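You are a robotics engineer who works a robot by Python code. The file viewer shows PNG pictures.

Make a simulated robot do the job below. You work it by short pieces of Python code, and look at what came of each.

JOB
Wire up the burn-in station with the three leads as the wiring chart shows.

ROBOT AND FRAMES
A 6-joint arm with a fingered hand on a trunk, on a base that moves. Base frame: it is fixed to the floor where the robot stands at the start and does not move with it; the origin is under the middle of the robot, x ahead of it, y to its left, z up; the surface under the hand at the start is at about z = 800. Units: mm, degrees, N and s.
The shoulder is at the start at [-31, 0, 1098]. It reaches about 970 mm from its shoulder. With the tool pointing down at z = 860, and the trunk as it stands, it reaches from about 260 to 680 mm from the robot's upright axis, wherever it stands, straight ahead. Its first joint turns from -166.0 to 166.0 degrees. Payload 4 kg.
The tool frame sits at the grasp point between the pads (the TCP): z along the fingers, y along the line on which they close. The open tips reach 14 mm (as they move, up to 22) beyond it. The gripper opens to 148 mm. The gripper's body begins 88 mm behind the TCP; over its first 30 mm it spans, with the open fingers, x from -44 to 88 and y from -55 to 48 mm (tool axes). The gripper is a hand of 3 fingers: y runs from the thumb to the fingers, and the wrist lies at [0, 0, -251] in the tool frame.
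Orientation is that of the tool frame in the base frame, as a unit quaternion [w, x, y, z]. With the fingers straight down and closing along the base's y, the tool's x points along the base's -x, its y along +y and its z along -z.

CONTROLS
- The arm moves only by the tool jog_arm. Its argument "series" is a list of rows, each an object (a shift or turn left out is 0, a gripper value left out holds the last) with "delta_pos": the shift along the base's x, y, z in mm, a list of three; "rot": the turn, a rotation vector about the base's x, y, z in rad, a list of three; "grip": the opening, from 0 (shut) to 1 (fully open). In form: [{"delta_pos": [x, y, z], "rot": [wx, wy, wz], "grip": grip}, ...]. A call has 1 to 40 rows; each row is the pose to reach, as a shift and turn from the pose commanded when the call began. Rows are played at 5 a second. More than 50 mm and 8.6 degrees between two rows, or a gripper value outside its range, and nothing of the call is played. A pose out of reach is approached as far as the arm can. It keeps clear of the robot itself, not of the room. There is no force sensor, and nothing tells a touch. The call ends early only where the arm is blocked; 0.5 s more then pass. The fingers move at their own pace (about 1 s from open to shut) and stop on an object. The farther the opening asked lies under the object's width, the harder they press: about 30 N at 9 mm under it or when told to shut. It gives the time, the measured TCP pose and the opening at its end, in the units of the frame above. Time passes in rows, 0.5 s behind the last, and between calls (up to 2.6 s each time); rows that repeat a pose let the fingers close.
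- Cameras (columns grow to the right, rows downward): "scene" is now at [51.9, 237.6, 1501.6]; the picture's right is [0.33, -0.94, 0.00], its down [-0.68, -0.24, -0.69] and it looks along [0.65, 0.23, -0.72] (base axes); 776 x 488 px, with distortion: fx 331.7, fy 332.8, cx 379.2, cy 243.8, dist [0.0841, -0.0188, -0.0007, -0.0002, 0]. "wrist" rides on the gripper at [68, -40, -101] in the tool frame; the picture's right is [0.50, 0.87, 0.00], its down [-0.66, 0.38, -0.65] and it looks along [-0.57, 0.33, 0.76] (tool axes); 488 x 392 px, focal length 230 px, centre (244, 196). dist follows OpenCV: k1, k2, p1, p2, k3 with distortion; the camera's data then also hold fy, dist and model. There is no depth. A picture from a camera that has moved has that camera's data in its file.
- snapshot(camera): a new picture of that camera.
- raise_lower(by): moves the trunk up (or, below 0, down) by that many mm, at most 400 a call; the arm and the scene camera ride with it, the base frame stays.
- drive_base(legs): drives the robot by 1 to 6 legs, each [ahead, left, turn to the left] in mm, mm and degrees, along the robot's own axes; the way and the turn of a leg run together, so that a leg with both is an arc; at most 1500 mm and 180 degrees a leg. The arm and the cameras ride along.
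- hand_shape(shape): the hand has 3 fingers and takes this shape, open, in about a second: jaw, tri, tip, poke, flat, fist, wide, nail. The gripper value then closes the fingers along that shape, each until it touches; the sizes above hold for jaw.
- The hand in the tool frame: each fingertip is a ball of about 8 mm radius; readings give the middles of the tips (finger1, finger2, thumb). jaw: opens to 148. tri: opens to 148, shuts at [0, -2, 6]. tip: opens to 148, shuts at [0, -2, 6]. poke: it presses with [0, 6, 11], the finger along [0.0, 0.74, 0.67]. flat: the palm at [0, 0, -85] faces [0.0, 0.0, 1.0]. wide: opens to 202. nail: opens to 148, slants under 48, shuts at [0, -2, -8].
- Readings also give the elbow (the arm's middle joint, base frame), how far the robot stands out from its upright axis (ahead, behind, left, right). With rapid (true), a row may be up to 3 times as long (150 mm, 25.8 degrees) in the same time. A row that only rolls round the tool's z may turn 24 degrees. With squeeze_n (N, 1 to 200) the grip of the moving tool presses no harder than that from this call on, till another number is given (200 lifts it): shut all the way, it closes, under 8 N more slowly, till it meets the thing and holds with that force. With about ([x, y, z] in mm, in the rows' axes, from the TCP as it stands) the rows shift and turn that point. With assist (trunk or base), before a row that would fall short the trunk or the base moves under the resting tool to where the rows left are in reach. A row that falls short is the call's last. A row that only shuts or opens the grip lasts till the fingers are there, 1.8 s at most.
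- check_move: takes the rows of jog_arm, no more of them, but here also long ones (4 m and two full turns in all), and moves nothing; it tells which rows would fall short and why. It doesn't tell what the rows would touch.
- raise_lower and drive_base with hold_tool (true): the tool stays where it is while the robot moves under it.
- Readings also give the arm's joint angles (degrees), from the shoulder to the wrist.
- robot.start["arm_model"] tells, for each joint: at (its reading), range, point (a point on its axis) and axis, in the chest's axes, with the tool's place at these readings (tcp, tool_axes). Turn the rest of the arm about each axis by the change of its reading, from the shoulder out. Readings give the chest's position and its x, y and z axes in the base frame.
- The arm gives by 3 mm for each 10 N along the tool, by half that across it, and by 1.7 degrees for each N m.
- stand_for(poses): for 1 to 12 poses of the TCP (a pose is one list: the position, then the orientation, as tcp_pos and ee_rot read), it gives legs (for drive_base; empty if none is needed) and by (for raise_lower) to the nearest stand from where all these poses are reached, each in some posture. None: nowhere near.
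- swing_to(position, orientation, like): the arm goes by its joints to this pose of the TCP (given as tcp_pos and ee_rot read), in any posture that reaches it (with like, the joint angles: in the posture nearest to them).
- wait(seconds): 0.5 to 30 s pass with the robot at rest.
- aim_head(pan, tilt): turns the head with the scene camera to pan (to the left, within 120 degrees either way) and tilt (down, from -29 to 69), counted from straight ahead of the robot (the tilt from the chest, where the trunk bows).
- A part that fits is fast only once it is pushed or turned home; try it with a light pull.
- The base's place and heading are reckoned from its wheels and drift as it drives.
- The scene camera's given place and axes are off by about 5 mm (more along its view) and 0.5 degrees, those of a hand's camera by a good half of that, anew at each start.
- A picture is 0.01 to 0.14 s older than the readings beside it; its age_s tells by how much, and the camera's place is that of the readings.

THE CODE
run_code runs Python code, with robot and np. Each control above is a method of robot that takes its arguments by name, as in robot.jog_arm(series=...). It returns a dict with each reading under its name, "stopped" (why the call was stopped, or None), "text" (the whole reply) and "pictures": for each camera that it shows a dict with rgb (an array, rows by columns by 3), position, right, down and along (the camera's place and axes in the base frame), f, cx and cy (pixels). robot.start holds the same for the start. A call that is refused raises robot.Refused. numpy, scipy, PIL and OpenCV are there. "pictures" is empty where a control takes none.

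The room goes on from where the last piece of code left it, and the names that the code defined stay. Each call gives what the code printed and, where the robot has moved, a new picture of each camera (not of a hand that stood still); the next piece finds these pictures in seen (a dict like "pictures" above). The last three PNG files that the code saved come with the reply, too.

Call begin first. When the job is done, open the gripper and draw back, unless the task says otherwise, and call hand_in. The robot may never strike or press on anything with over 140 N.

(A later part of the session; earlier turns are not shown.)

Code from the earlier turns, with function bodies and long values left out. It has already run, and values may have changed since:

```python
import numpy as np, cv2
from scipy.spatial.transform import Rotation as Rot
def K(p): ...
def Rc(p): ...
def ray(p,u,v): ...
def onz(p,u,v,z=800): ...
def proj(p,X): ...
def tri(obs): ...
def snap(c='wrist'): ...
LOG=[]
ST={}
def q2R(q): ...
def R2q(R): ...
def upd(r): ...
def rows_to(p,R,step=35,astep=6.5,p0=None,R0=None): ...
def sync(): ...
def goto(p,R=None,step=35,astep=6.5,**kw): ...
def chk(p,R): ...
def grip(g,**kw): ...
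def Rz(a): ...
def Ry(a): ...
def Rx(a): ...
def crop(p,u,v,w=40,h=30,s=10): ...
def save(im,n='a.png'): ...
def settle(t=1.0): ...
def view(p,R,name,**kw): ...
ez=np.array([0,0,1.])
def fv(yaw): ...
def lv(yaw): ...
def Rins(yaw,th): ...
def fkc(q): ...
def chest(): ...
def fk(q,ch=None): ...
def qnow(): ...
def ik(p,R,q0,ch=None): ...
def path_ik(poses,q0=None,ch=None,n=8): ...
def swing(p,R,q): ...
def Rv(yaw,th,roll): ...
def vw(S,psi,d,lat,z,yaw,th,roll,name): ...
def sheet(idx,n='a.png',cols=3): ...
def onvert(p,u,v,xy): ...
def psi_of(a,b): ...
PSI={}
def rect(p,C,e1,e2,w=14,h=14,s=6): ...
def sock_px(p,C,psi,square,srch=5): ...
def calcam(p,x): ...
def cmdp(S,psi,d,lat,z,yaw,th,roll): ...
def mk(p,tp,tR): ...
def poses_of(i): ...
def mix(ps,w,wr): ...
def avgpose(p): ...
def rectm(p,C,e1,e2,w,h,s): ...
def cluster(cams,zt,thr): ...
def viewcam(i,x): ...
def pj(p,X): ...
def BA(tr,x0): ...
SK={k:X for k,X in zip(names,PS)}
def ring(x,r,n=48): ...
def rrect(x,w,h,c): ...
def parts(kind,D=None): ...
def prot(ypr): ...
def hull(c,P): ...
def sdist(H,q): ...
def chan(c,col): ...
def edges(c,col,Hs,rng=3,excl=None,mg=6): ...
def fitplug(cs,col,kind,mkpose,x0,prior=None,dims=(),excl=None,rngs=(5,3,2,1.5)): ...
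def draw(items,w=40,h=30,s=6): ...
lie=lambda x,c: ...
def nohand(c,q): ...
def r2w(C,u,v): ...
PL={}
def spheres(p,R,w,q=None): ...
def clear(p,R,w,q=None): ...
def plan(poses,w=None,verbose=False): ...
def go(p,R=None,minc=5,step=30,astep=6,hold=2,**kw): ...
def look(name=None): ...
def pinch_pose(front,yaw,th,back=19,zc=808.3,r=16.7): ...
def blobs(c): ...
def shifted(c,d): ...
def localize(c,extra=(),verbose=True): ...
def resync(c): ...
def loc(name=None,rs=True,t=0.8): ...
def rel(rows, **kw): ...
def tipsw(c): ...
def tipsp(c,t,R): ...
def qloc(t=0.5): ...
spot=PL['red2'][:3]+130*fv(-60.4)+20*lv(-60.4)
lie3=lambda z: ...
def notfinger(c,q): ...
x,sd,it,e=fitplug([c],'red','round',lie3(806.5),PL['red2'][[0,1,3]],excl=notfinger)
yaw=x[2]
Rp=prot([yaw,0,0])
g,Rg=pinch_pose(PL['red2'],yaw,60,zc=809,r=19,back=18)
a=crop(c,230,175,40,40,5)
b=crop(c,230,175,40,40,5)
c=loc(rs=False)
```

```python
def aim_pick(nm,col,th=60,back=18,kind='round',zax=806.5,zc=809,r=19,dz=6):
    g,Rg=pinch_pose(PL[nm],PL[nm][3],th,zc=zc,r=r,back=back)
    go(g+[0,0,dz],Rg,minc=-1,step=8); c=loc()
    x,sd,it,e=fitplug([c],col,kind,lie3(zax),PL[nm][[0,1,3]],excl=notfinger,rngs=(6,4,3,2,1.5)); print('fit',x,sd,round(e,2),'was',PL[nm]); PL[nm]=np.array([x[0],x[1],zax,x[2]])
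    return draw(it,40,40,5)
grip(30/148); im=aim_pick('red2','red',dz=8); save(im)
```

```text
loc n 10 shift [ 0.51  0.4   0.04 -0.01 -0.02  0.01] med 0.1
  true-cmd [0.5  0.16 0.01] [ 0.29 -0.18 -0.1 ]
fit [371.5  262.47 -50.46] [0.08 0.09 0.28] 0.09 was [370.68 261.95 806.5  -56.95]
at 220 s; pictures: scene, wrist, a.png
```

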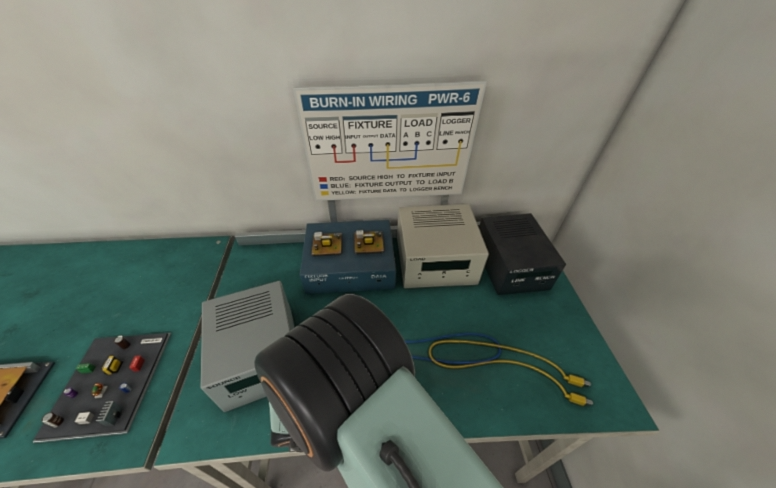

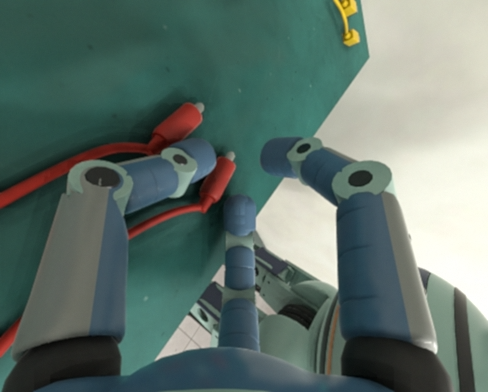

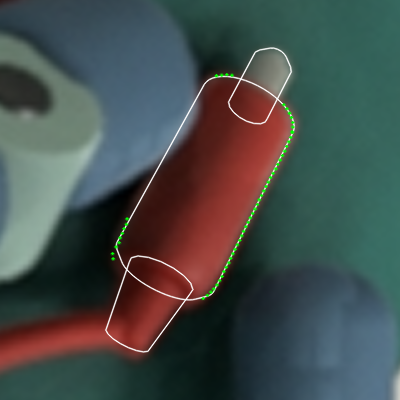

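```python
nm='red2'; yaw=PL[nm][3]; Rp=prot([yaw,0,0])
g,Rg=pinch_pose(PL[nm],yaw,60,zc=809,r=19,back=17)
go(g+[0,0,3],Rg,minc=-1); c=loc(); print(tipsp(c,PL[nm][:3],Rp))
rel([(g+[0,0,0.5],23),(g+[0,0,-0.5],None),(g+[0,0,-1],None)],squeeze_n=5); c=loc(rs=False,t=1.5); print(ST['r']['width'],tipsp(c,PL[nm][:3],Rp))
rel([(g+[0,0,-2],14),(g+[0,0,-2.5],None),(g+[0,0,-2.5],None)]); c=loc(rs=False,t=1.5); print(ST['r']['width'],c['tips'],tipsp(c,PL[nm][:3],Rp)); a=crop(c,230,175,40,40,5)
go(g+[0,0,12],Rg,minc=-10,step=3); c=loc(rs=False); print(ST['r']['width'],c['tips']); b=crop(c,230,175,40,40,5)
settle(3); c=look(); print(ST['r']['width'],c['tips'])
save(np.hstack([a,b,crop(c,230,175,40,40,5)]))
```

```text
loc n 8 shift [ 0.84  0.18  0.64 -0.04 -0.03  0.06] med 0.06
  true-cmd [-1.08 -0.38  0.23] [-0.14  0.04  0.12]
[[ -0.71  -0.13  33.29]
 [-18.76 -20.03   5.11]
 [-18.28  19.17   2.98]]
loc n 8 shift [ 0.21  0.05  0.08 -0.07 -0.01  0.01] med 0.06
  true-cmd [ 0.86 -0.57  0.43] [-0.1   0.06 -0.01]
22.6 [[ -1.65   0.58  26.49]
 [-14.88 -16.21   2.26]
 [-15.54  16.16   2.1 ]]
loc n 9 shift [ 0.41 -0.61  0.53 -0.02  0.02  0.01] med 0.09
  true-cmd [ 1.01 -1.32  0.27] [-0.04  0.07  0.  ]
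16.9 [[  9.7   5.    4.7]
 [-12.    6.3   4.7]
 [ -0.2 -15.1   5.1]] [[ -6.27   0.51  18.6 ]
 [-15.3  -11.54   2.92]
 [-15.24  12.89   2.22]]
loc n 9 shift [ 1.32 -0.02  0.17 -0.03  0.    0.03] med 0.1
  true-cmd [1.48 0.11 0.31] [-0.14  0.1   0.11]
15.1 [[  9.7   5.    4.7]
 [-12.    6.3   4.7]
 [  0.1 -15.9   6.1]]
15.1 [[  9.7   5.    4.7]
 [-12.    6.3   4.7]
 [  0.1 -15.9   6.1]]
at 231 s; pictures: scene, wrist, a.png
```

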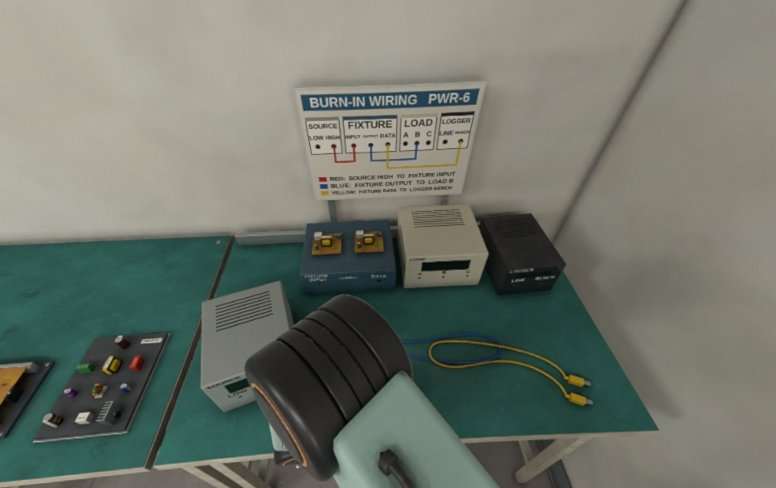

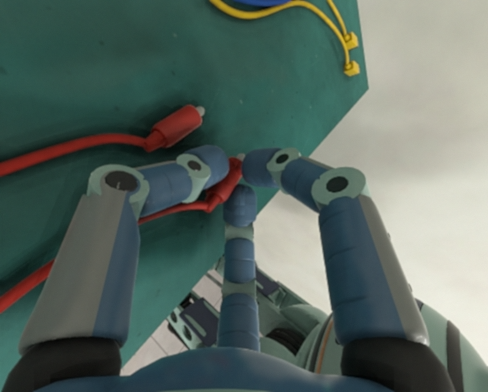

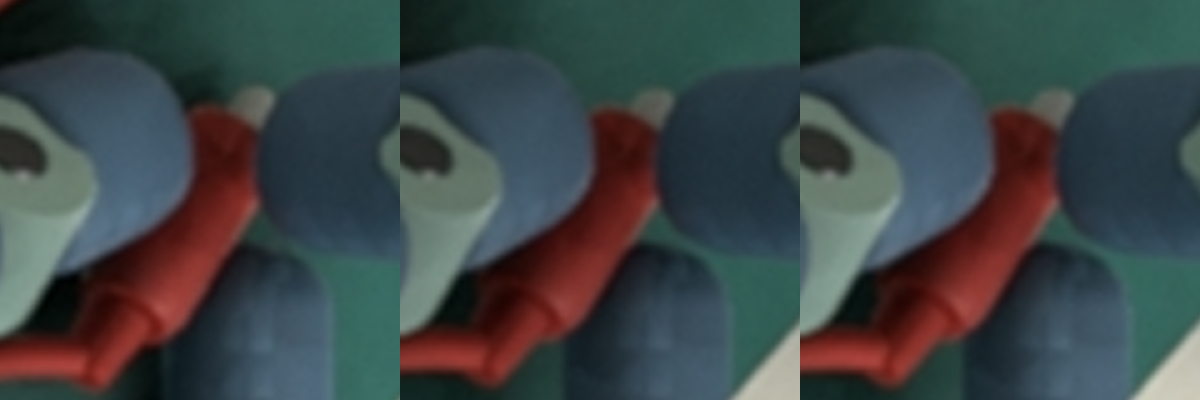

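```python
def occl(c,q):
    im=c['rgb'].astype(np.float32); m=((im[...,2]>im[...,1]*1.08)&(im[...,2]<im[...,1]*1.62)&(im[...,2]>im[...,0]*1.15))|((im[...,1]>110)&(im[...,0]>80)&(im[...,1]>im[...,0]*1.1))
    m=cv2.erode(m.astype(np.uint8),np.ones((3,3)))
    T=pj(c,tipsw(c)); vv,uu=np.mgrid[:392,:488]
    m[(np.abs(uu-T[1,0])<18)&(vv>T[1,1]-19)]=0
    m=cv2.dilate(m,cv2.getStructuringElement(cv2.MORPH_ELLIPSE,(9,9)))
    return m[np.clip(np.round(q[:,1]).astype(int),0,391),np.clip(np.round(q[:,0]).astype(int),0,487)]==0
# hand frame H: origin TCP, axes = nominal plug axes for lean 60
RH=Rins(0,60).T   # columns: fwd,left,up in tool frame
def inhand(x,c): return c['ap']+c['aR']@RH@x[:3], c['aR']@RH@prot([x[3],x[4],x[5] if len(x)>5 else 0])
ct_=LOG[-3]
x,sd,it,e=fitplug([ct_],'red','round',lie3(806.5),PL['red2'][[0,1,3]]+[-1,1,0],excl=occl,rngs=(4,3,2,1.5)); print(x,sd,e)
t=RH.T@ct_['aR'].T@(np.r_[x[:2],806.5]-ct_['ap']); d=RH.T@ct_['aR'].T@fv(x[2]); print('in hand',t,np.degrees([np.arctan2(d[1],d[0]),np.arcsin(d[2])]),'tips',ct_['tips']@RH)
h0=np.r_[t,np.degrees([np.arctan2(d[1],d[0]),np.arcsin(d[2])])]
def hprior(c,below=2.5):
    T=c['tips']@RH; M=(T[1]+T[2])/2
    def pr(x):
        l=prot([x[3],x[4],0]).T@(M-x[:3]); return np.array([l[1]/0.5,(l[2]-below)/1.0])
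    return pr
x2,sd,it2,e=fitplug([c],'red','round',inhand,h0,prior=hprior(c),excl=occl,rngs=(3,2,1.5)); print(x2,sd,e)
save(np.hstack([draw(it,35,35,8),draw(it2,35,35,8)]))
```

```text
[371.85 261.91 -50.14] [0.09 0.17 0.41] 0.06476144441966625
in hand [ 16.42  -0.03 -11.52] [ 0.2  -0.08] tips [[  9.52   0.52   7.09]
 [  0.45 -11.46  -8.62]
 [  0.56  12.98  -9.24]]
[ 15.14   0.5  -10.97  -3.05  -2.6 ] [0.53 0.37 0.51 1.21 1.73] 0.060821962619911574
at 231 s; pictures: a.png
```

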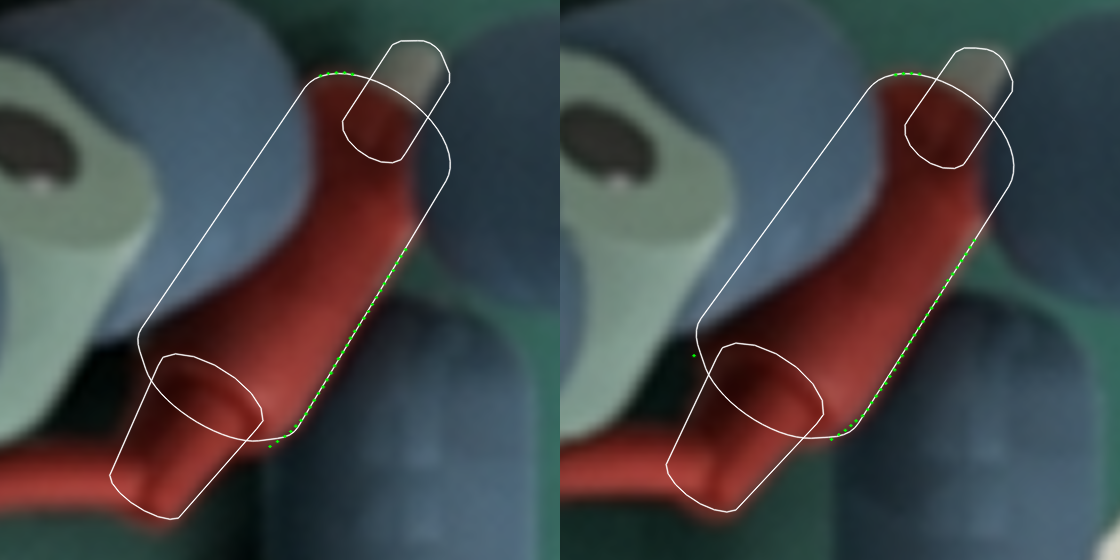

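```python
HP=np.array([16.2,0.1,-11.4,-0.5,-0.5])
def hand_for(front,psi,h,roll=0,pitch=0):
    Rw=prot([psi,pitch,roll]); R=Rw@prot([h[3],h[4],h[5] if len(h)>5 else 0]).T@RH.T
    return np.array(front)-R@RH@h[:3],R
def atsock(k,gap,h,roll=0,dl=0,dz=0):
    # gap = distance of the body's front face from the panel
    return hand_for(SK[k]-gap*fv(PSI[k])+dl*lv(PSI[k])+dz*ez,PSI[k],h,roll)
p1,R1=atsock('HIGH',45,HP)
W=[(ST['cp']+[0,0,40],ST['cR']),([350,340,880],Rins(-25,60)),([330,420,885],Rins(5,60)),([275,490,875],Rins(30,60)),(p1,R1)]
print(plan(W,verbose=True))
```

```text
[360.4  275.92 872.23] [-65.  55. 109. 120. -71.  49.] 34.5 ('f2tip', 'table') None
[350. 340. 880.] [-73.  53. 116. 102. -67.  51.] 56.4 ('f2tip', 'table') None
[330. 420. 885.] [-78.  51. 124.  75. -64.  54.] 63.5 ('f2tip', 'table') None
[275. 490. 875.] [-81.  52. 127.  52. -65.  56.] 51.5 ('f1tip', 'src') None
[267.35 516.71 856.22] [-78.  56. 126.  40. -66.  57.] 38.5 ('thtip', 'table') None
((np.float64(34.493893821528104), 'f2tip', 'table'), None)
at 231 s; pictures: none, as the robot has not moved
```

```python
for p,R in W: go(p,R,step=15,astep=4,hold=0)
def sloc(ks,rs=True,t=0.8,verbose=True):
    settle(t); c=look(); ex=[]
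    for k in ks:
        uv0=pj(c,SK[k])[0]
        if 12<uv0[0]<476 and 12<uv0[1]<380:
            uv,o=sock_px(c,SK[k],PSI[k],k in('LINE','BENCH','DATA'),srch=3.5); ex.append((SK[k],uv,0.1))
            if verbose: print(k,uv,'off',o)
    c=localize(c,ex,verbose); LOG[-1]=c
    if verbose: print('  true-cmd',c['ap']-ST['cp'],np.degrees(Rot.from_matrix(c['aR']@ST['cR'].T).as_rotvec()))
    if rs: resync(c)
    return c
c=sloc(['HIGH','LOW']); print(ST['r']['width'],c['tips']@RH)
def fithand(c,h,col='red',kind='round',sig=(1,.6,.6,2.5,2.5)):
    x,sd,it,e=fitplug([c],col,kind,inhand,h,prior=lambda x:(x-h)/np.array(sig),excl=occl,rngs=(3,2,1.5)); print('inhand',x,sd,round(e,2),len(it[0][2])); return x,it
x,it=fithand(c,HP); save(draw(it,50,50,7))
```

```text
HIGH [263.3  121.81] off [ 0.87 -0.07]
loc n 7 shift [-0.3   0.77 -0.27  0.01 -0.02 -0.01] med 0.03
  true-cmd [0.87 0.31 0.21] [ 0.01 -0.05  0.16]
13.8 [[ 12.71   0.29   9.41]
 [  2.42 -13.39  -9.01]
 [  1.73  13.    -9.4 ]]
inhand [ 16.2   0.1 -11.4  -0.5  -0.5] [1.  0.6 0.6 2.5 2.5] 0.0 0
at 240 s; pictures: scene, wrist, a.png
```

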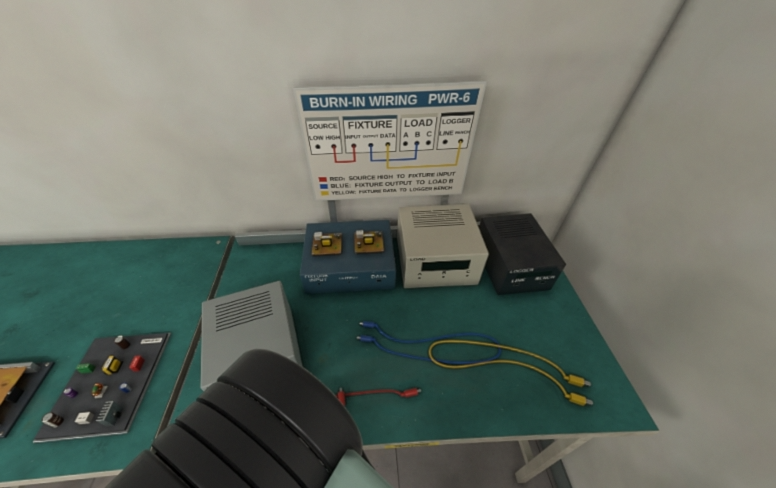

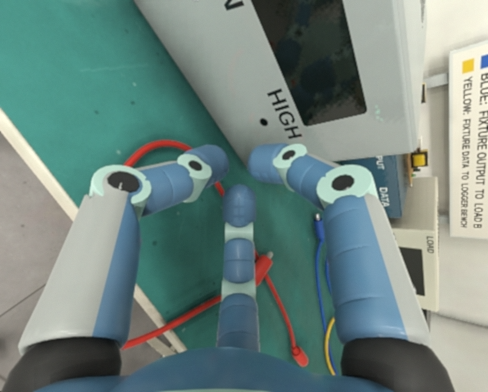

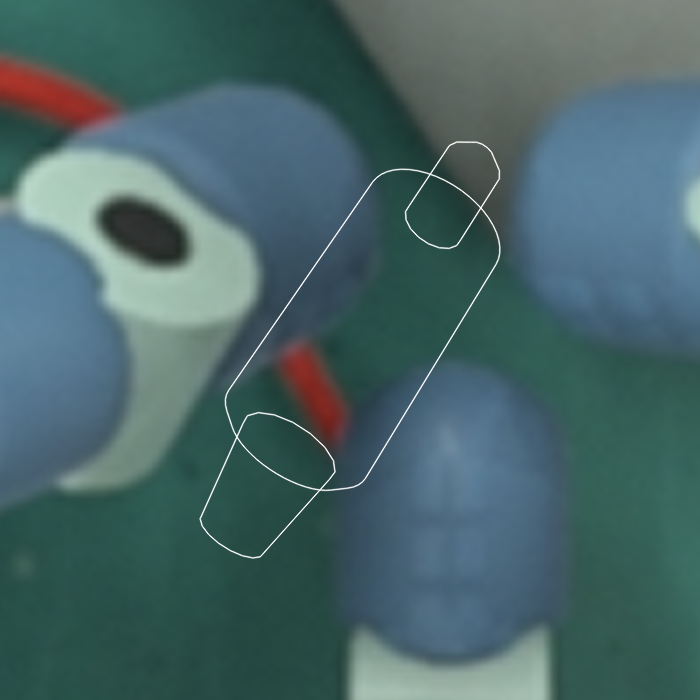

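```python
grip(0.5)
W=[([275,500,930],Rins(30,55)),([390,450,960],Rins(0,55)),([430,400,930],Rins(-20,50))]
print(plan(W,verbose=True))
for p,R in W[:2]: go(p,R)
go([370,420,900],Rins(-10,50)); c=loc()
im,m,_=rectm(c,np.array([330,430,803.]),np.array([0,-1.,0]),np.array([-1.,0,0]),200,150,2.5); save(im)
```

```text
[275. 500. 930.] [-81.  41. 128.  59. -54.  46.] 25.8 ('f1tip', 'src') None
[390. 450. 960.] [-71.  40. 115.  87. -56.  31.] 10.7 ('thtip', 'src') None
[430. 400. 930.] [-65.  44. 107. 103. -57.  27.] 33.4 ('thkn', 'src') None
((np.float64(10.693364076778316), 'thtip', 'src'), None)
loc n 11 shift [ 0.    0.4  -0.37 -0.03 -0.    0.04] med 0.18
  true-cmd [-0.74 -0.59 -1.  ] [ 0.12 -0.04 -0.09]
at 246 s; pictures: scene, wrist, a.png
```

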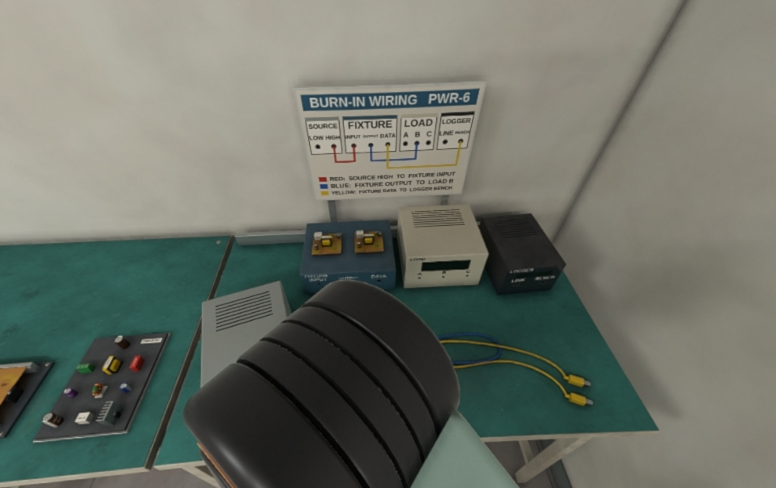

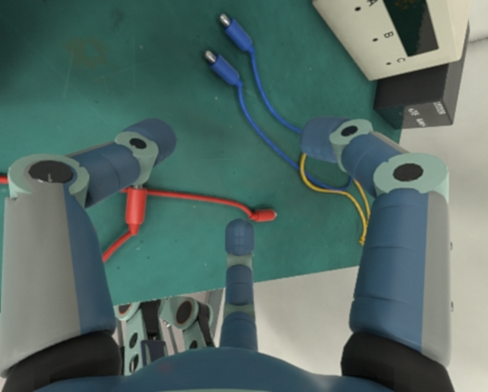

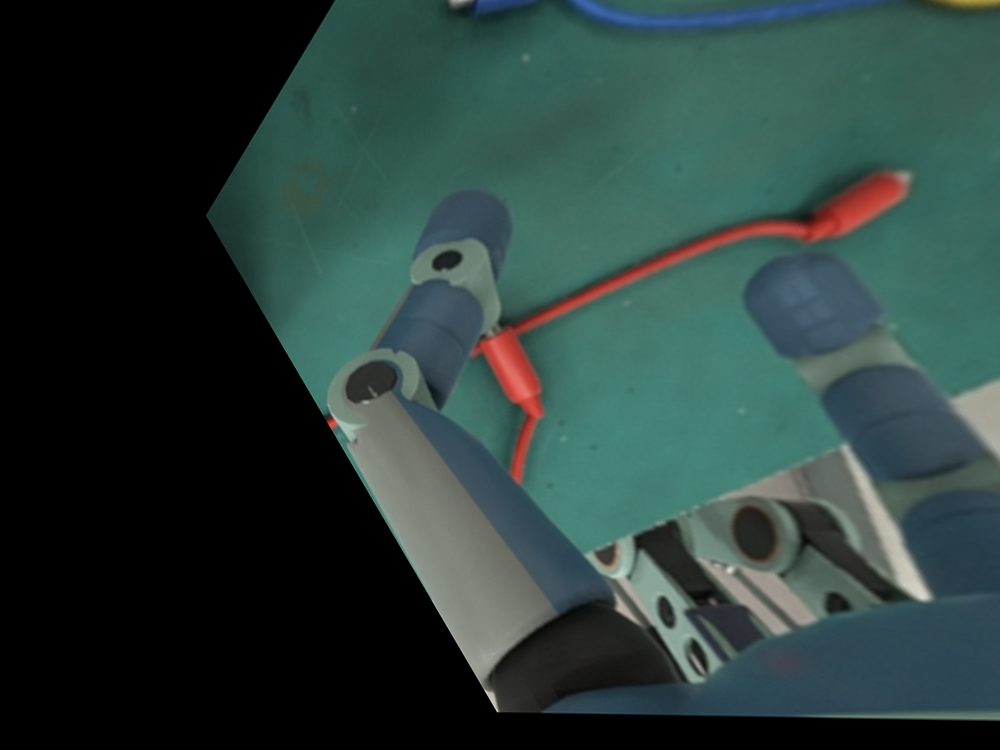

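```python
free=lambda x,c:(x[:3],prot([x[3],x[4],x[5] if len(x)>5 else 0]))
W=[([345,405,875],Rins(0,45)),([320,415,860],Rins(20,45))]
print(plan(W,verbose=True))
cs=[]
go(*W[0]); cs.append(loc()); go(*W[1]); cs.append(loc())
x,sd,it,e=fitplug(cs,'red','round',free,[345,431,808,27,5],excl=notfinger,rngs=(8,6,4,3,2,1.5)); print(x,sd,e); save(draw(it,50,50,5))
```

```text
[345. 405. 875.] [-71.  44. 123.  82. -48.  43.] 46.9 ('f2tip', 'table') None
[320. 415. 860.] [-70.  45. 132.  54. -48.  54.] 31.9 ('f2tip', 'table') None
((np.float64(31.918167414302047), 'f2tip', 'table'), None)
loc n 11 shift [ 0.14  0.33  0.17 -0.03 -0.02  0.07] med 0.13
  true-cmd [-0.04  0.31  0.11] [ 0.09 -0.02  0.15]
loc n 10 shift [ 0.25  0.42  0.58 -0.11  0.05 -0.02] med 0.11
  true-cmd [0.06 0.88 0.6 ] [-0.19  0.07 -0.14]
[345.64 434.64 810.33  27.22  -0.16] [0.26 0.21 0.63 1.15 2.7 ] 0.18978437700113204
at 250 s; pictures: scene, wrist, a.png
```

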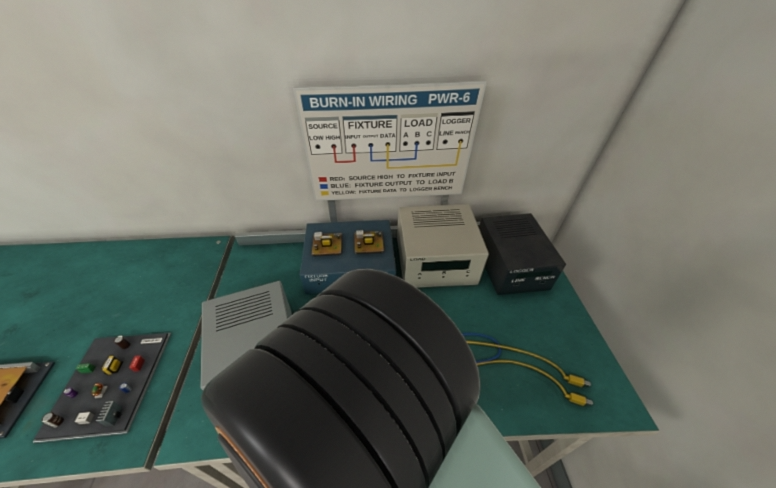

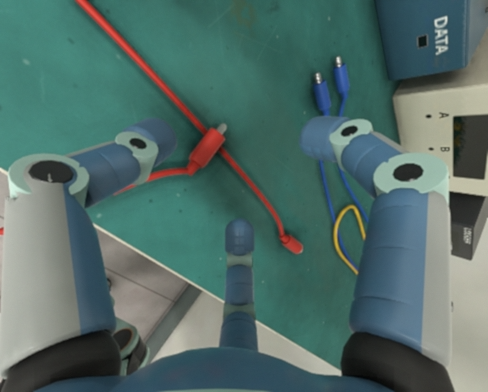

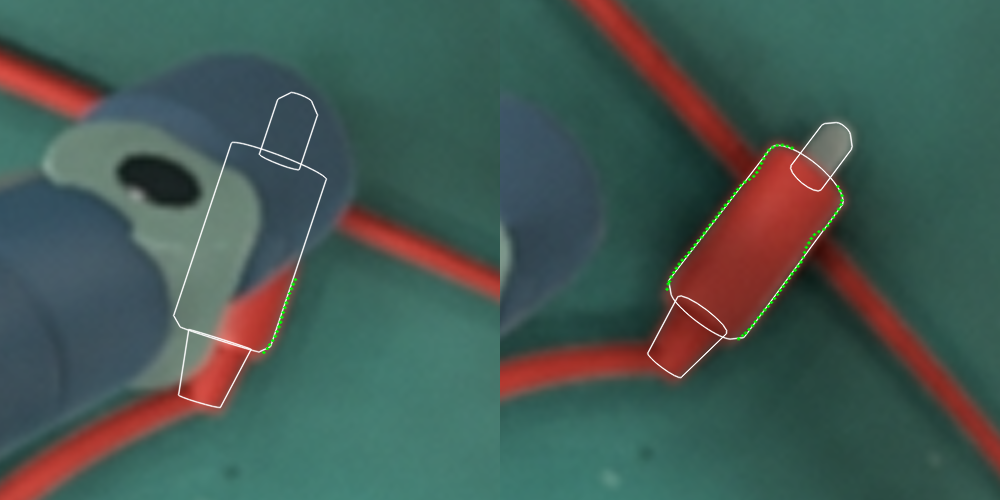

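```python
c=cs[1]
def rest(x,c):
    R=prot([x[2],x[3],0]); return np.array([x[0],x[1],800+6.5*np.cos(np.radians(x[3]))+24.8*np.sin(np.radians(x[3]))]),R
x,sd,it,e=fitplug([cs[1],LOG[-3]],'red','round',rest,[345.6,434.6,27,8],excl=notfinger,rngs=(4,3,2,1.5)); print(x,sd,e,rest(x,c)[0])
t,Rp=rest(x,c)
print('cable',(onz(c,194,117,802.2)-t)@Rp,(onz(c,235,168,802.2)-t)@Rp)
yaw=x[2]; PL['red2']=np.r_[t,yaw]; pit=x[3]
grip(30/148)
g,Rg=pinch_pose(PL['red2'],yaw,62,zc=809,r=19,back=19)
print(plan([(g+[0,0,30],Rg),(g+[0,0,6],Rg)],verbose=True))
go(g+[0,0,30],Rg); c=loc(); go(g+[0,0,6],Rg,minc=-1,step=8); c=loc()
x,sd,it2,e=fitplug([c,cs[1]],'red','round',rest,x,excl=notfinger,rngs=(4,3,2,1.5)); print(x,sd,e); save(draw(it2,50,50,5))
```

```text
[345.58 434.89  31.61  10.92] [0.28 0.17 0.67 1.59] 0.20843957033338256 [345.58 434.89 811.08]
cable [-1.05 17.82 -8.84] [ -9.24 -34.5   -7.26]
[328.68 424.49 850.2 ] [-68.  57. 134.  36. -76.  64.] 29.1 ('f2tip', 'table') None
[328.68 424.49 826.2 ] [-68.  61. 132.  35. -77.  65.] 5.1 ('f2tip', 'table') None
((np.float64(5.145810054996218), 'f2tip', 'table'), None)
loc n 12 shift [-0.16  0.61  0.98 -0.03 -0.1   0.03] med 0.3
  true-cmd [ 0.25 -0.01  0.73] [-0.2  -0.14 -0.04]
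loc n 6 shift [ 0.48 -0.05  0.21  0.02 -0.06  0.05] med 0.17
  true-cmd [ 0.36 -0.04 -0.28] [ 0.24 -0.01  0.  ]
[346.21 434.91  31.7    9.21] [0.2  0.08 0.41 0.66] 0.2981721286808181
at 256 s; pictures: scene, wrist, a.png
```

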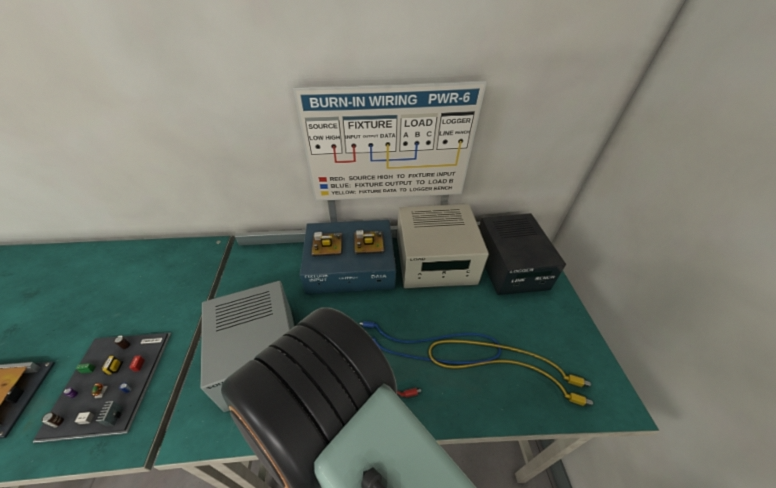

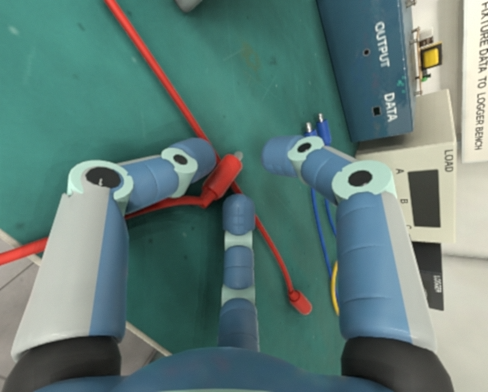

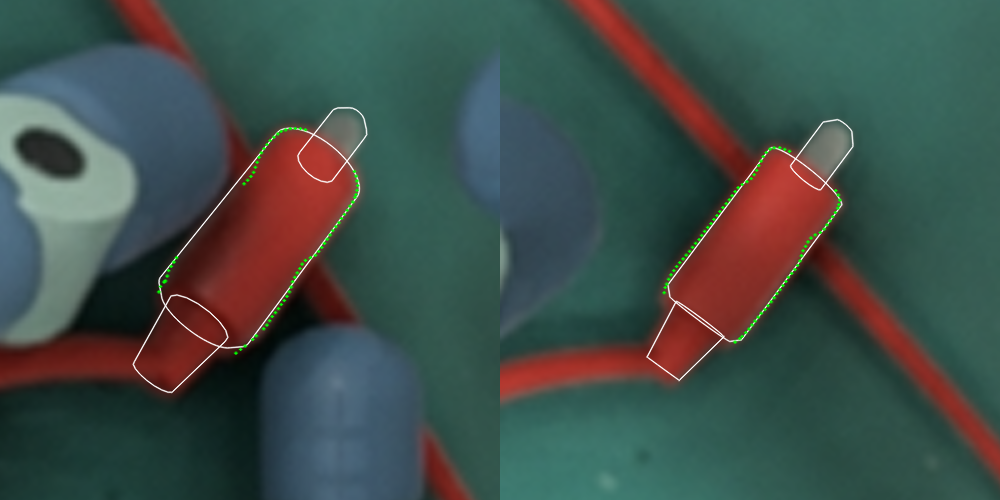

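```python
def nocable(c,q):
    A=pj(c,[onz(cs[1],194,117,802.2),onz(cs[1],235,168,802.2)]); d=(A[1]-A[0])/np.linalg.norm(A[1]-A[0]); n=np.array([d[1],-d[0]])
    return notfinger(c,q)&(np.abs((q-A[0])@n)>7)
for sel in ([c,cs[1]],[c],[cs[1]],[c,cs[1],cs[0]]):
    x5,sd,it2,e=fitplug(sel,'red','round',free,[345.6,434.6,810.3,28,3],excl=nocable,rngs=(3,2,1.5)); print(x5,sd,e)
save(draw(it2[:2],40,40,6))
```

```text
[345.51 434.55 810.23  26.95  -0.63] [0.19 0.08 0.21 0.54 0.95] 0.11775889865377565
[345.55 434.62 810.32  28.52   1.79] [0.55 0.1  0.42 0.95 1.6 ] 0.06618081638166018
[344.98 434.74 811.13  25.87  -3.12] [0.37 0.28 0.76 1.45 3.04] 0.0918747455858835
[345.58 434.57 810.22  27.44   0.08] [0.16 0.08 0.19 0.47 0.85] 0.1770686740615304
at 256 s; pictures: a.png
```

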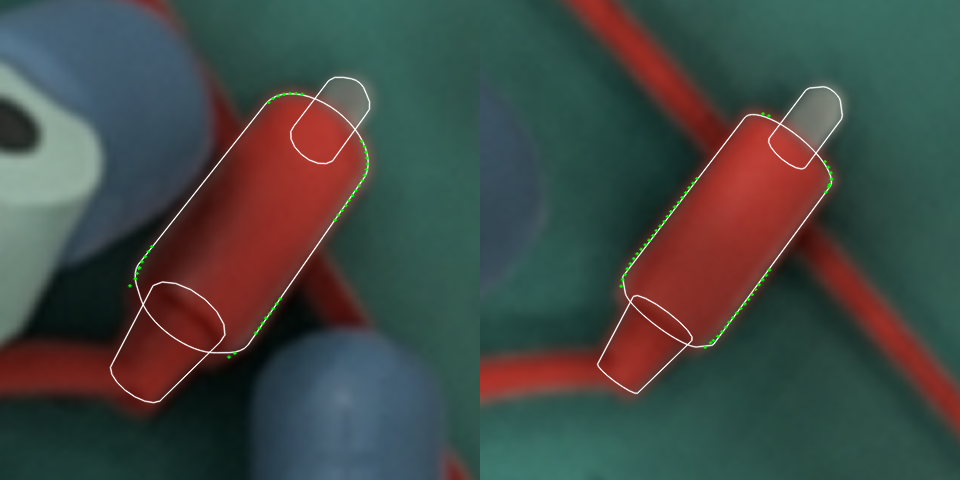

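```python
PL['red2']=np.array([345.55,434.58,810.25,27.5]); nm='red2'; yaw=27.5; Rp=prot([yaw,0,0])
g,Rg=pinch_pose(PL[nm],yaw,62,zc=809,r=19,back=19.5)
go(g+[0,0,3],Rg,minc=-1); c=loc(); print(tipsp(c,PL[nm][:3],Rp)); a=crop(c,230,175,40,40,5)
rel([(g+[0,0,0.5],23),(g+[0,0,-0.5],None),(g+[0,0,-1],None)],squeeze_n=8); c=loc(rs=False,t=1.5); print(ST['r']['width'],tipsp(c,PL[nm][:3],Rp)); b=crop(c,230,175,40,40,5)
x5,sd,it2,e=fitplug([c],'red','round',free,[*PL[nm],0],excl=lambda c,q:occl(c,q),rngs=(3,2,1.5)); print(x5,sd)
save(np.hstack([a,b]))
```

```text
loc n 5 shift [ 0.64  0.35 -0.36  0.05 -0.09  0.01] med 0.14
  true-cmd [-0.02 -0.29 -0.53] [0.22 0.   0.14]
[[ -4.17   0.65  29.58]
 [-20.95 -19.52  -1.01]
 [-20.18  20.03   0.13]]
loc n 6 shift [ 0.6   0.42  0.25 -0.02 -0.1   0.01] med 0.16
  true-cmd [0.69 0.26 0.92] [-0.   -0.08  0.01]
23.1 [[ -5.38   0.09  24.19]
 [-19.32 -17.18  -2.36]
 [-19.7   16.72  -1.52]]
[347.57 434.82 809.31  29.38   5.21] [0.38 0.12 0.32 0.99 1.48]
at 260 s; pictures: scene, wrist, a.png
```

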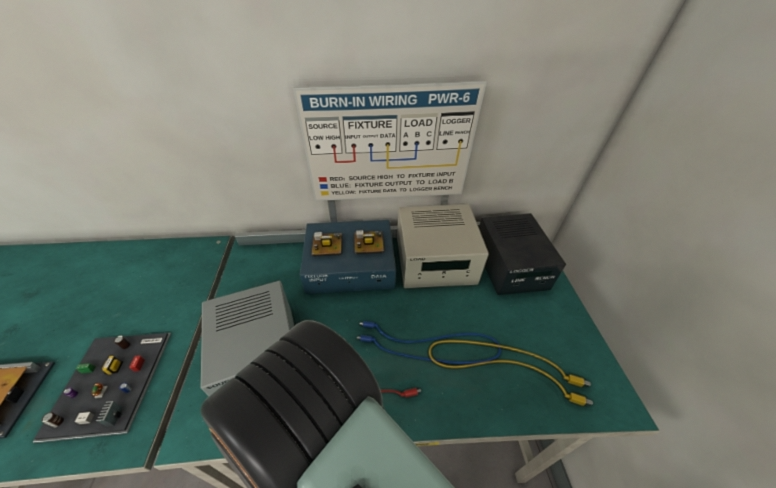

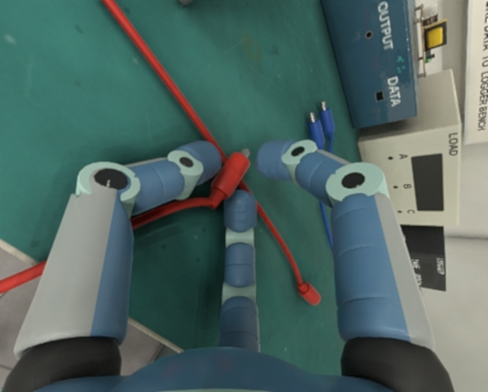

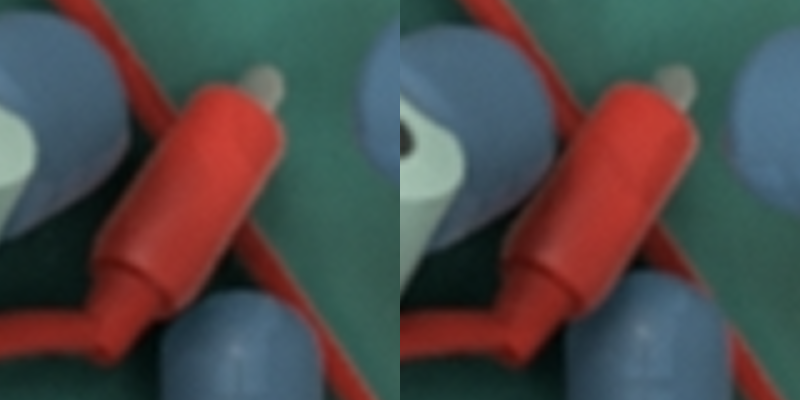

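```python
rel([(g+[0,0,-2],10),(g+[0,0,-3],None),(g+[0,0,-3],None)],squeeze_n=8); c=loc(rs=False,t=2); print(ST['r']['width'],c['tips'],tipsp(c,PL[nm][:3],Rp)); a=crop(c,230,175,40,40,5); cA=c
go(g+[0,0,12],Rg,minc=-10,step=3); c=loc(rs=False); print(ST['r']['width'],c['tips']@RH); b=crop(c,230,175,40,40,5)
settle(3); c=look(); print(ST['r']['width'],c['tips']@RH)
save(np.hstack([a,b,crop(c,230,175,40,40,5)]))
```

```text
loc n 9 shift [ 1.04  0.01 -0.15 -0.04  0.02  0.02] med 0.23
  true-cmd [ 0.77 -0.06  0.61] [-0.1   0.05 -0.03]
13.6 [[  9.1   5.1   3.1]
 [-11.1   7.7   5.2]
 [  0.4 -14.7   6.1]] [[-12.05  -0.28  15.32]
 [-17.77 -12.61   0.  ]
 [-17.61  12.54  -1.46]]
loc n 7 shift [ 0.1  -0.09  0.2  -0.03 -0.08 -0.03] med 0.16
  true-cmd [-0.32 -0.44  0.25] [-0.19 -0.06 -0.06]
13.6 [[  7.9    0.13   7.48]
 [  1.34 -14.04  -8.08]
 [  1.78  12.93  -9.12]]
13.6 [[  7.9    0.13   7.48]
 [  1.34 -14.04  -8.08]
 [  1.78  12.93  -9.12]]
at 268 s; pictures: scene, wrist, a.png
```

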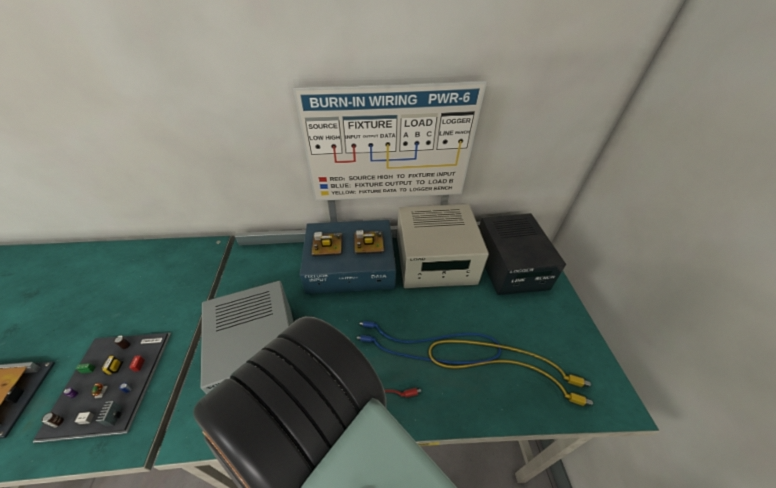

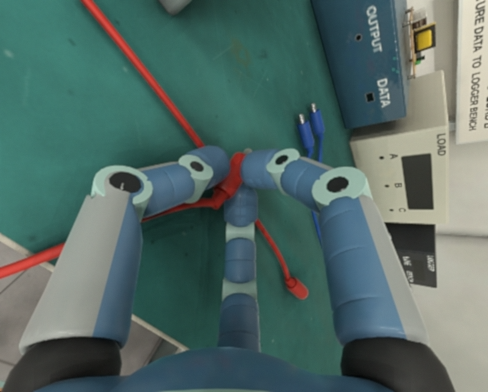

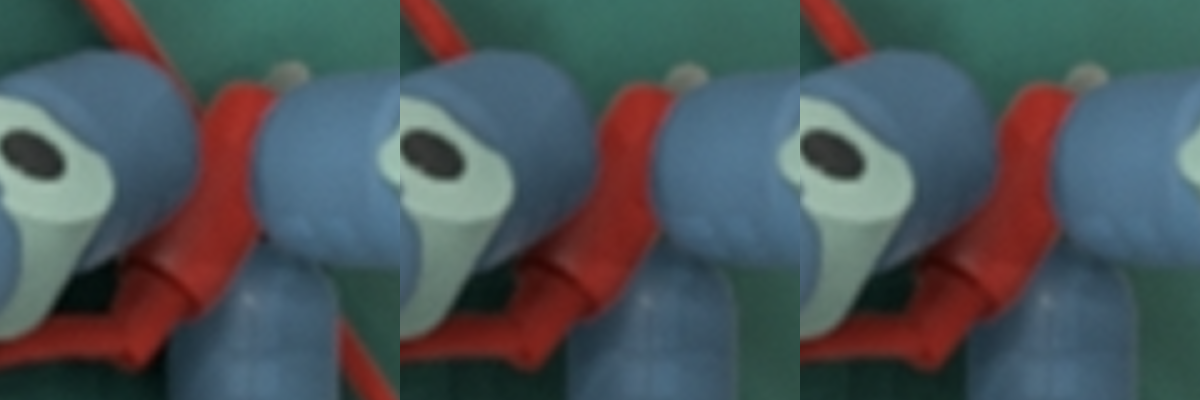

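```python
def toH(c,t,R):
    tt=RH.T@c['aR'].T@(np.array(t)-c['ap']); d=RH.T@c['aR'].T@R[:,0]; return np.r_[tt,np.degrees([np.arctan2(d[1],d[0]),np.arcsin(d[2])])]
h0=toH(cA,PL[nm][:3],Rp); print(h0)
def fit2(c,h,col='red',below=0,sb=2,sa=5):
    T=c['tips']@RH; M=(T[1]+T[2])/2
    def pr(x):
        l=prot([x[3],x[4],0]).T@(M-x[:3]); return np.array([l[1]/0.5,(l[2]-below)/sb,(x[3]-h[3])/sa,(x[4]-h[4])/sa/1.5])
    x,sd,it,e=fitplug([c],col,'round',inhand,h,prior=pr,excl=occl,rngs=(3,2,1.5)); print('inhand',x,sd,round(e,2),len(it[0][2]),'tips in plug frame',((T-x[:3])@prot([x[3],x[4],0])).round(1).tolist()); return x,it
x,it=fit2(cA,h0); x,it2=fit2(c,h0); save(np.hstack([draw(it,35,35,8),draw(it2,35,35,8)]))
```

```text
[19.41  0.36 -8.25 -0.11 -2.01]
inhand [19.46  0.09 -7.7  -0.89  0.52] [0.49 0.34 0.57 1.09 1.58] 0.07 35 tips in plug frame [[-11.4, -0.1, 15.3], [-17.6, -12.6, 0.3], [-17.9, 12.6, -1.3]]
inhand [20.2  -0.55 -8.85 -0.56  1.02] [0.49 0.32 0.54 1.06 1.5 ] 0.04 33 tips in plug frame [[-12.0, 0.6, 16.5], [-18.7, -13.7, 1.1], [-18.6, 13.3, 0.1]]
at 268 s; pictures: a.png
```

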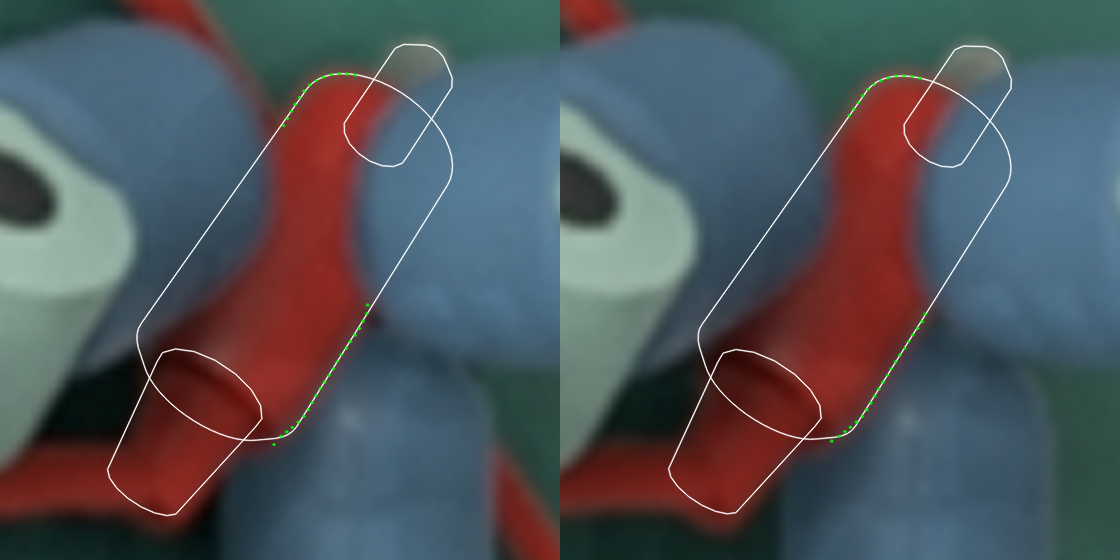

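```python
HP=np.array([19.7,-0.2,-8.2,-0.7,0.5])
def held(c,col='red'):
    return float((chan(c,col)[160:195,225:245]>(25 if col!='blue' else 45)).mean())
p1,R1=atsock('HIGH',30,HP)
W=[(ST['cp']+[0,0,20],ST['cR']),([300,455,855],Rins(33,61)),([272,500,854],Rins(38,60)),(p1,R1)]
print(plan(W,verbose=True)); ims=[]
for p,R in W:
    go(p,R,step=8,astep=2,hold=1); c=look(); print(ST['r']['width'],held(c)); ims.append(crop(c,232,172,35,35,4))
    if held(c)<0.2: break
c=sloc(['HIGH','LOW']); x,it=fit2(c,HP); save(np.hstack(ims)); save(draw(it,50,50,7),'b.png')
```

```text
[327.51 425.19 852.2 ] [-71.  57. 133.  42. -74.  64.] 34.9 ('f2tip', 'table') None
[300. 455. 855.] [-74.  56. 132.  41. -71.  62.] 36.2 ('thtip', 'table') None
[272. 500. 854.] [-78.  56. 128.  41. -67.  58.] 36.6 ('f2tip', 'table') None
[276.26 524.26 853.33] [-77.  55. 124.  39. -64.  56.] 28.9 ('f1tip', 'src') None
((np.float64(28.947063820060094), 'f1tip', 'src'), None)
13.6 0.6414285714285715
13.6 0.64
13.6 0.64
13.6 0.64
HIGH [261.21 129.57] off [-0.04  0.61]
loc n 5 shift [ 0.26  0.07  0.43 -0.07 -0.04 -0.07] med 0.06
  true-cmd [ 0.38 -0.52  0.79] [-0.12  0.22 -0.2 ]
inhand [19.21  0.42 -7.12  1.96  6.39] [0.53 0.37 0.61 1.55 2.19] 0.11 35 tips in plug frame [[-9.6, 0.1, 15.8], [-18.3, -13.8, 1.1], [-17.1, 13.1, -0.1]]
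at 275 s; pictures: scene, wrist, a.png, b.png
```

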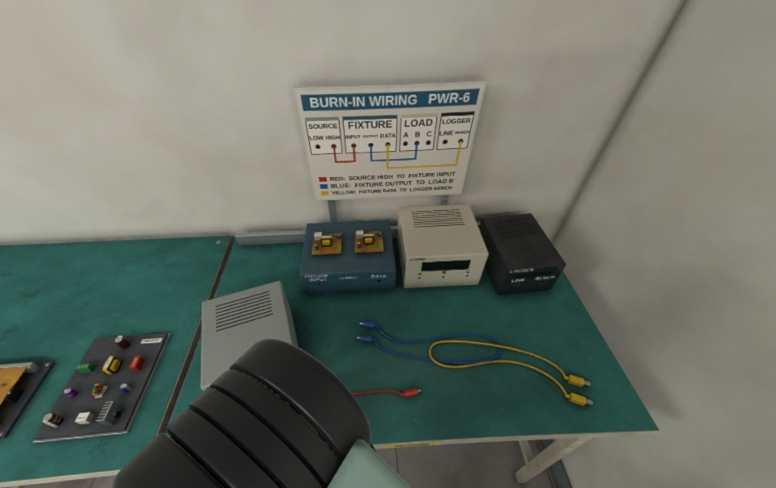

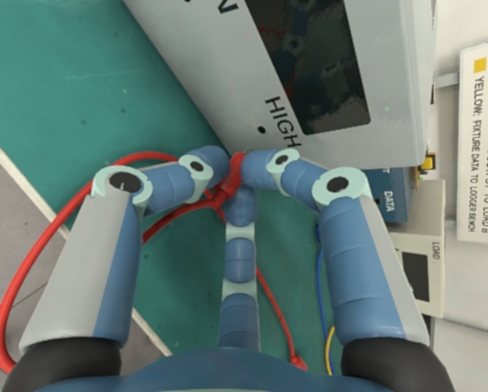

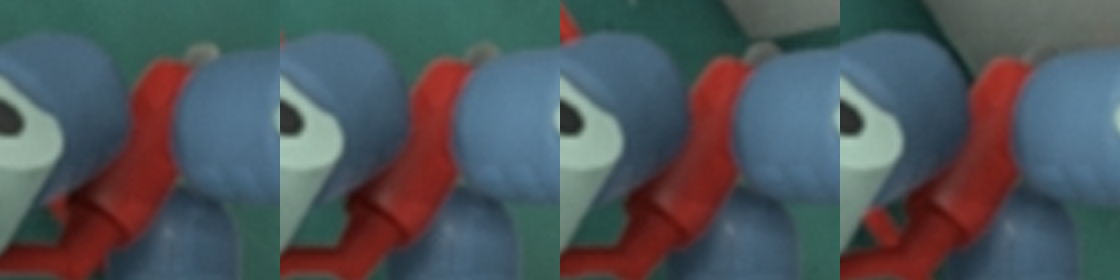

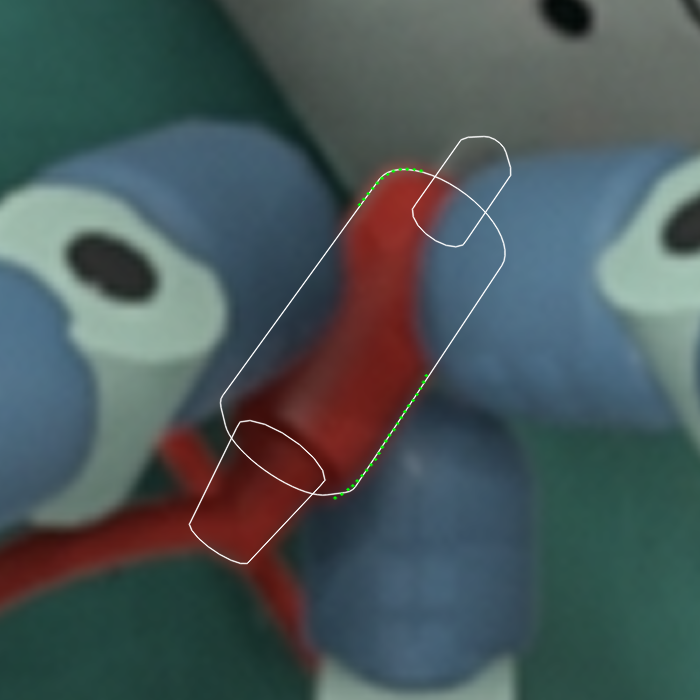

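```python
def enh(c,u=234,v=172,w=28,h=36,s=10):
    im=crop(c,u,v,w,h,s).astype(np.float32); im=im+1.0*(im-cv2.GaussianBlur(im,(0,0),15)); im=255*np.clip(im/170,0,1)**0.8; im=im.astype(np.uint8).copy()
    for k in range(0,im.shape[1],50): im[:6,k]=255; im[-6:,k]=255
    for k in range(0,im.shape[0],50):
        for j in range(0,im.shape[1],50): im[k,j]=255
    return im
save(np.hstack([enh(cA),enh(c)]))
def pinchfit(c,href,M,col='red',sig=(.5,.3,.3,3,6)):
    # pose = reference rotated about pinch point M plus small shift
    R0=prot([href[3],href[4],0]); off=R0.T@(href[:3]-M)
    def toh(x): R=prot([href[3]+x[3],href[4]+x[4],0]); return np.r_[M+R@(off+x[:3]),href[3]+x[3],href[4]+x[4]]
    x,sd,it,e=fitplug([c],col,'round',lambda x,c:inhand(toh(x),c),np.zeros(5),prior=lambda x:x/np.array(sig),excl=occl,rngs=(3,2,1.5)); h=toh(x)
    print('d',x,'h',h,'tip',h[:3]+9.5*prot([h[3],h[4],0])[:,0],'sd',sd,round(e,2),len(it[0][2])); return h,it
M=np.array([1.5,-0.3,-8.5])
for k in (cA,LOG[-7],LOG[-6],LOG[-5],LOG[-4],LOG[-3],LOG[-2],c): h,it=pinchfit(k,HP,M)
```

```text
d [-0.17 -0.02  0.02  1.3   2.12] h [19.5   0.19 -7.52  0.6   2.62] tip [28.99  0.29 -7.08] sd [0.24 0.18 0.23 0.86 1.42] 0.09 36
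d [-0.12  0.15 -0.1  -0.33  0.27] h [19.58 -0.15 -8.22 -1.03  0.77] tip [29.08 -0.32 -8.09] sd [0.25 0.19 0.25 0.76 1.26] 0.06 33
d [-0.06  0.15 -0.1  -0.53 -0.01] h [19.65 -0.22 -8.31 -1.23  0.49] tip [29.14 -0.42 -8.23] sd [0.24 0.19 0.25 0.72 1.2 ] 0.04 33
d [-0.38  0.15 -0.14  0.07  2.16] h [19.31 -0.02 -7.67 -0.63  2.66] tip [28.8  -0.13 -7.23] sd [0.3  0.2  0.27 1.03 1.71] 0.09 35
d [-0.39  0.19 -0.16  0.69  3.06] h [19.27  0.21 -7.41 -0.01  3.56] tip [28.76  0.2  -6.82] sd [0.27 0.21 0.28 0.91 1.51] 0.07 35
d [-0.31  0.21 -0.15  0.89  2.78] h [19.36  0.29 -7.48  0.19  3.28] tip [28.84  0.32 -6.94] sd [0.27 0.21 0.28 0.94 1.55] 0.07 34
d [-0.44  0.19 -0.15  0.86  2.98] h [19.22  0.27 -7.43  0.16  3.48] tip [28.7   0.29 -6.85] sd [0.29 0.21 0.28 1.02 1.69] 0.08 34
d [-0.74  0.22 -0.17  1.83  4.98] h [18.87  0.59 -6.86  1.13  5.48] tip [28.32  0.77 -5.95] sd [0.26 0.22 0.3  1.03 1.7 ] 0.1 35
at 275 s; pictures: a.png
```

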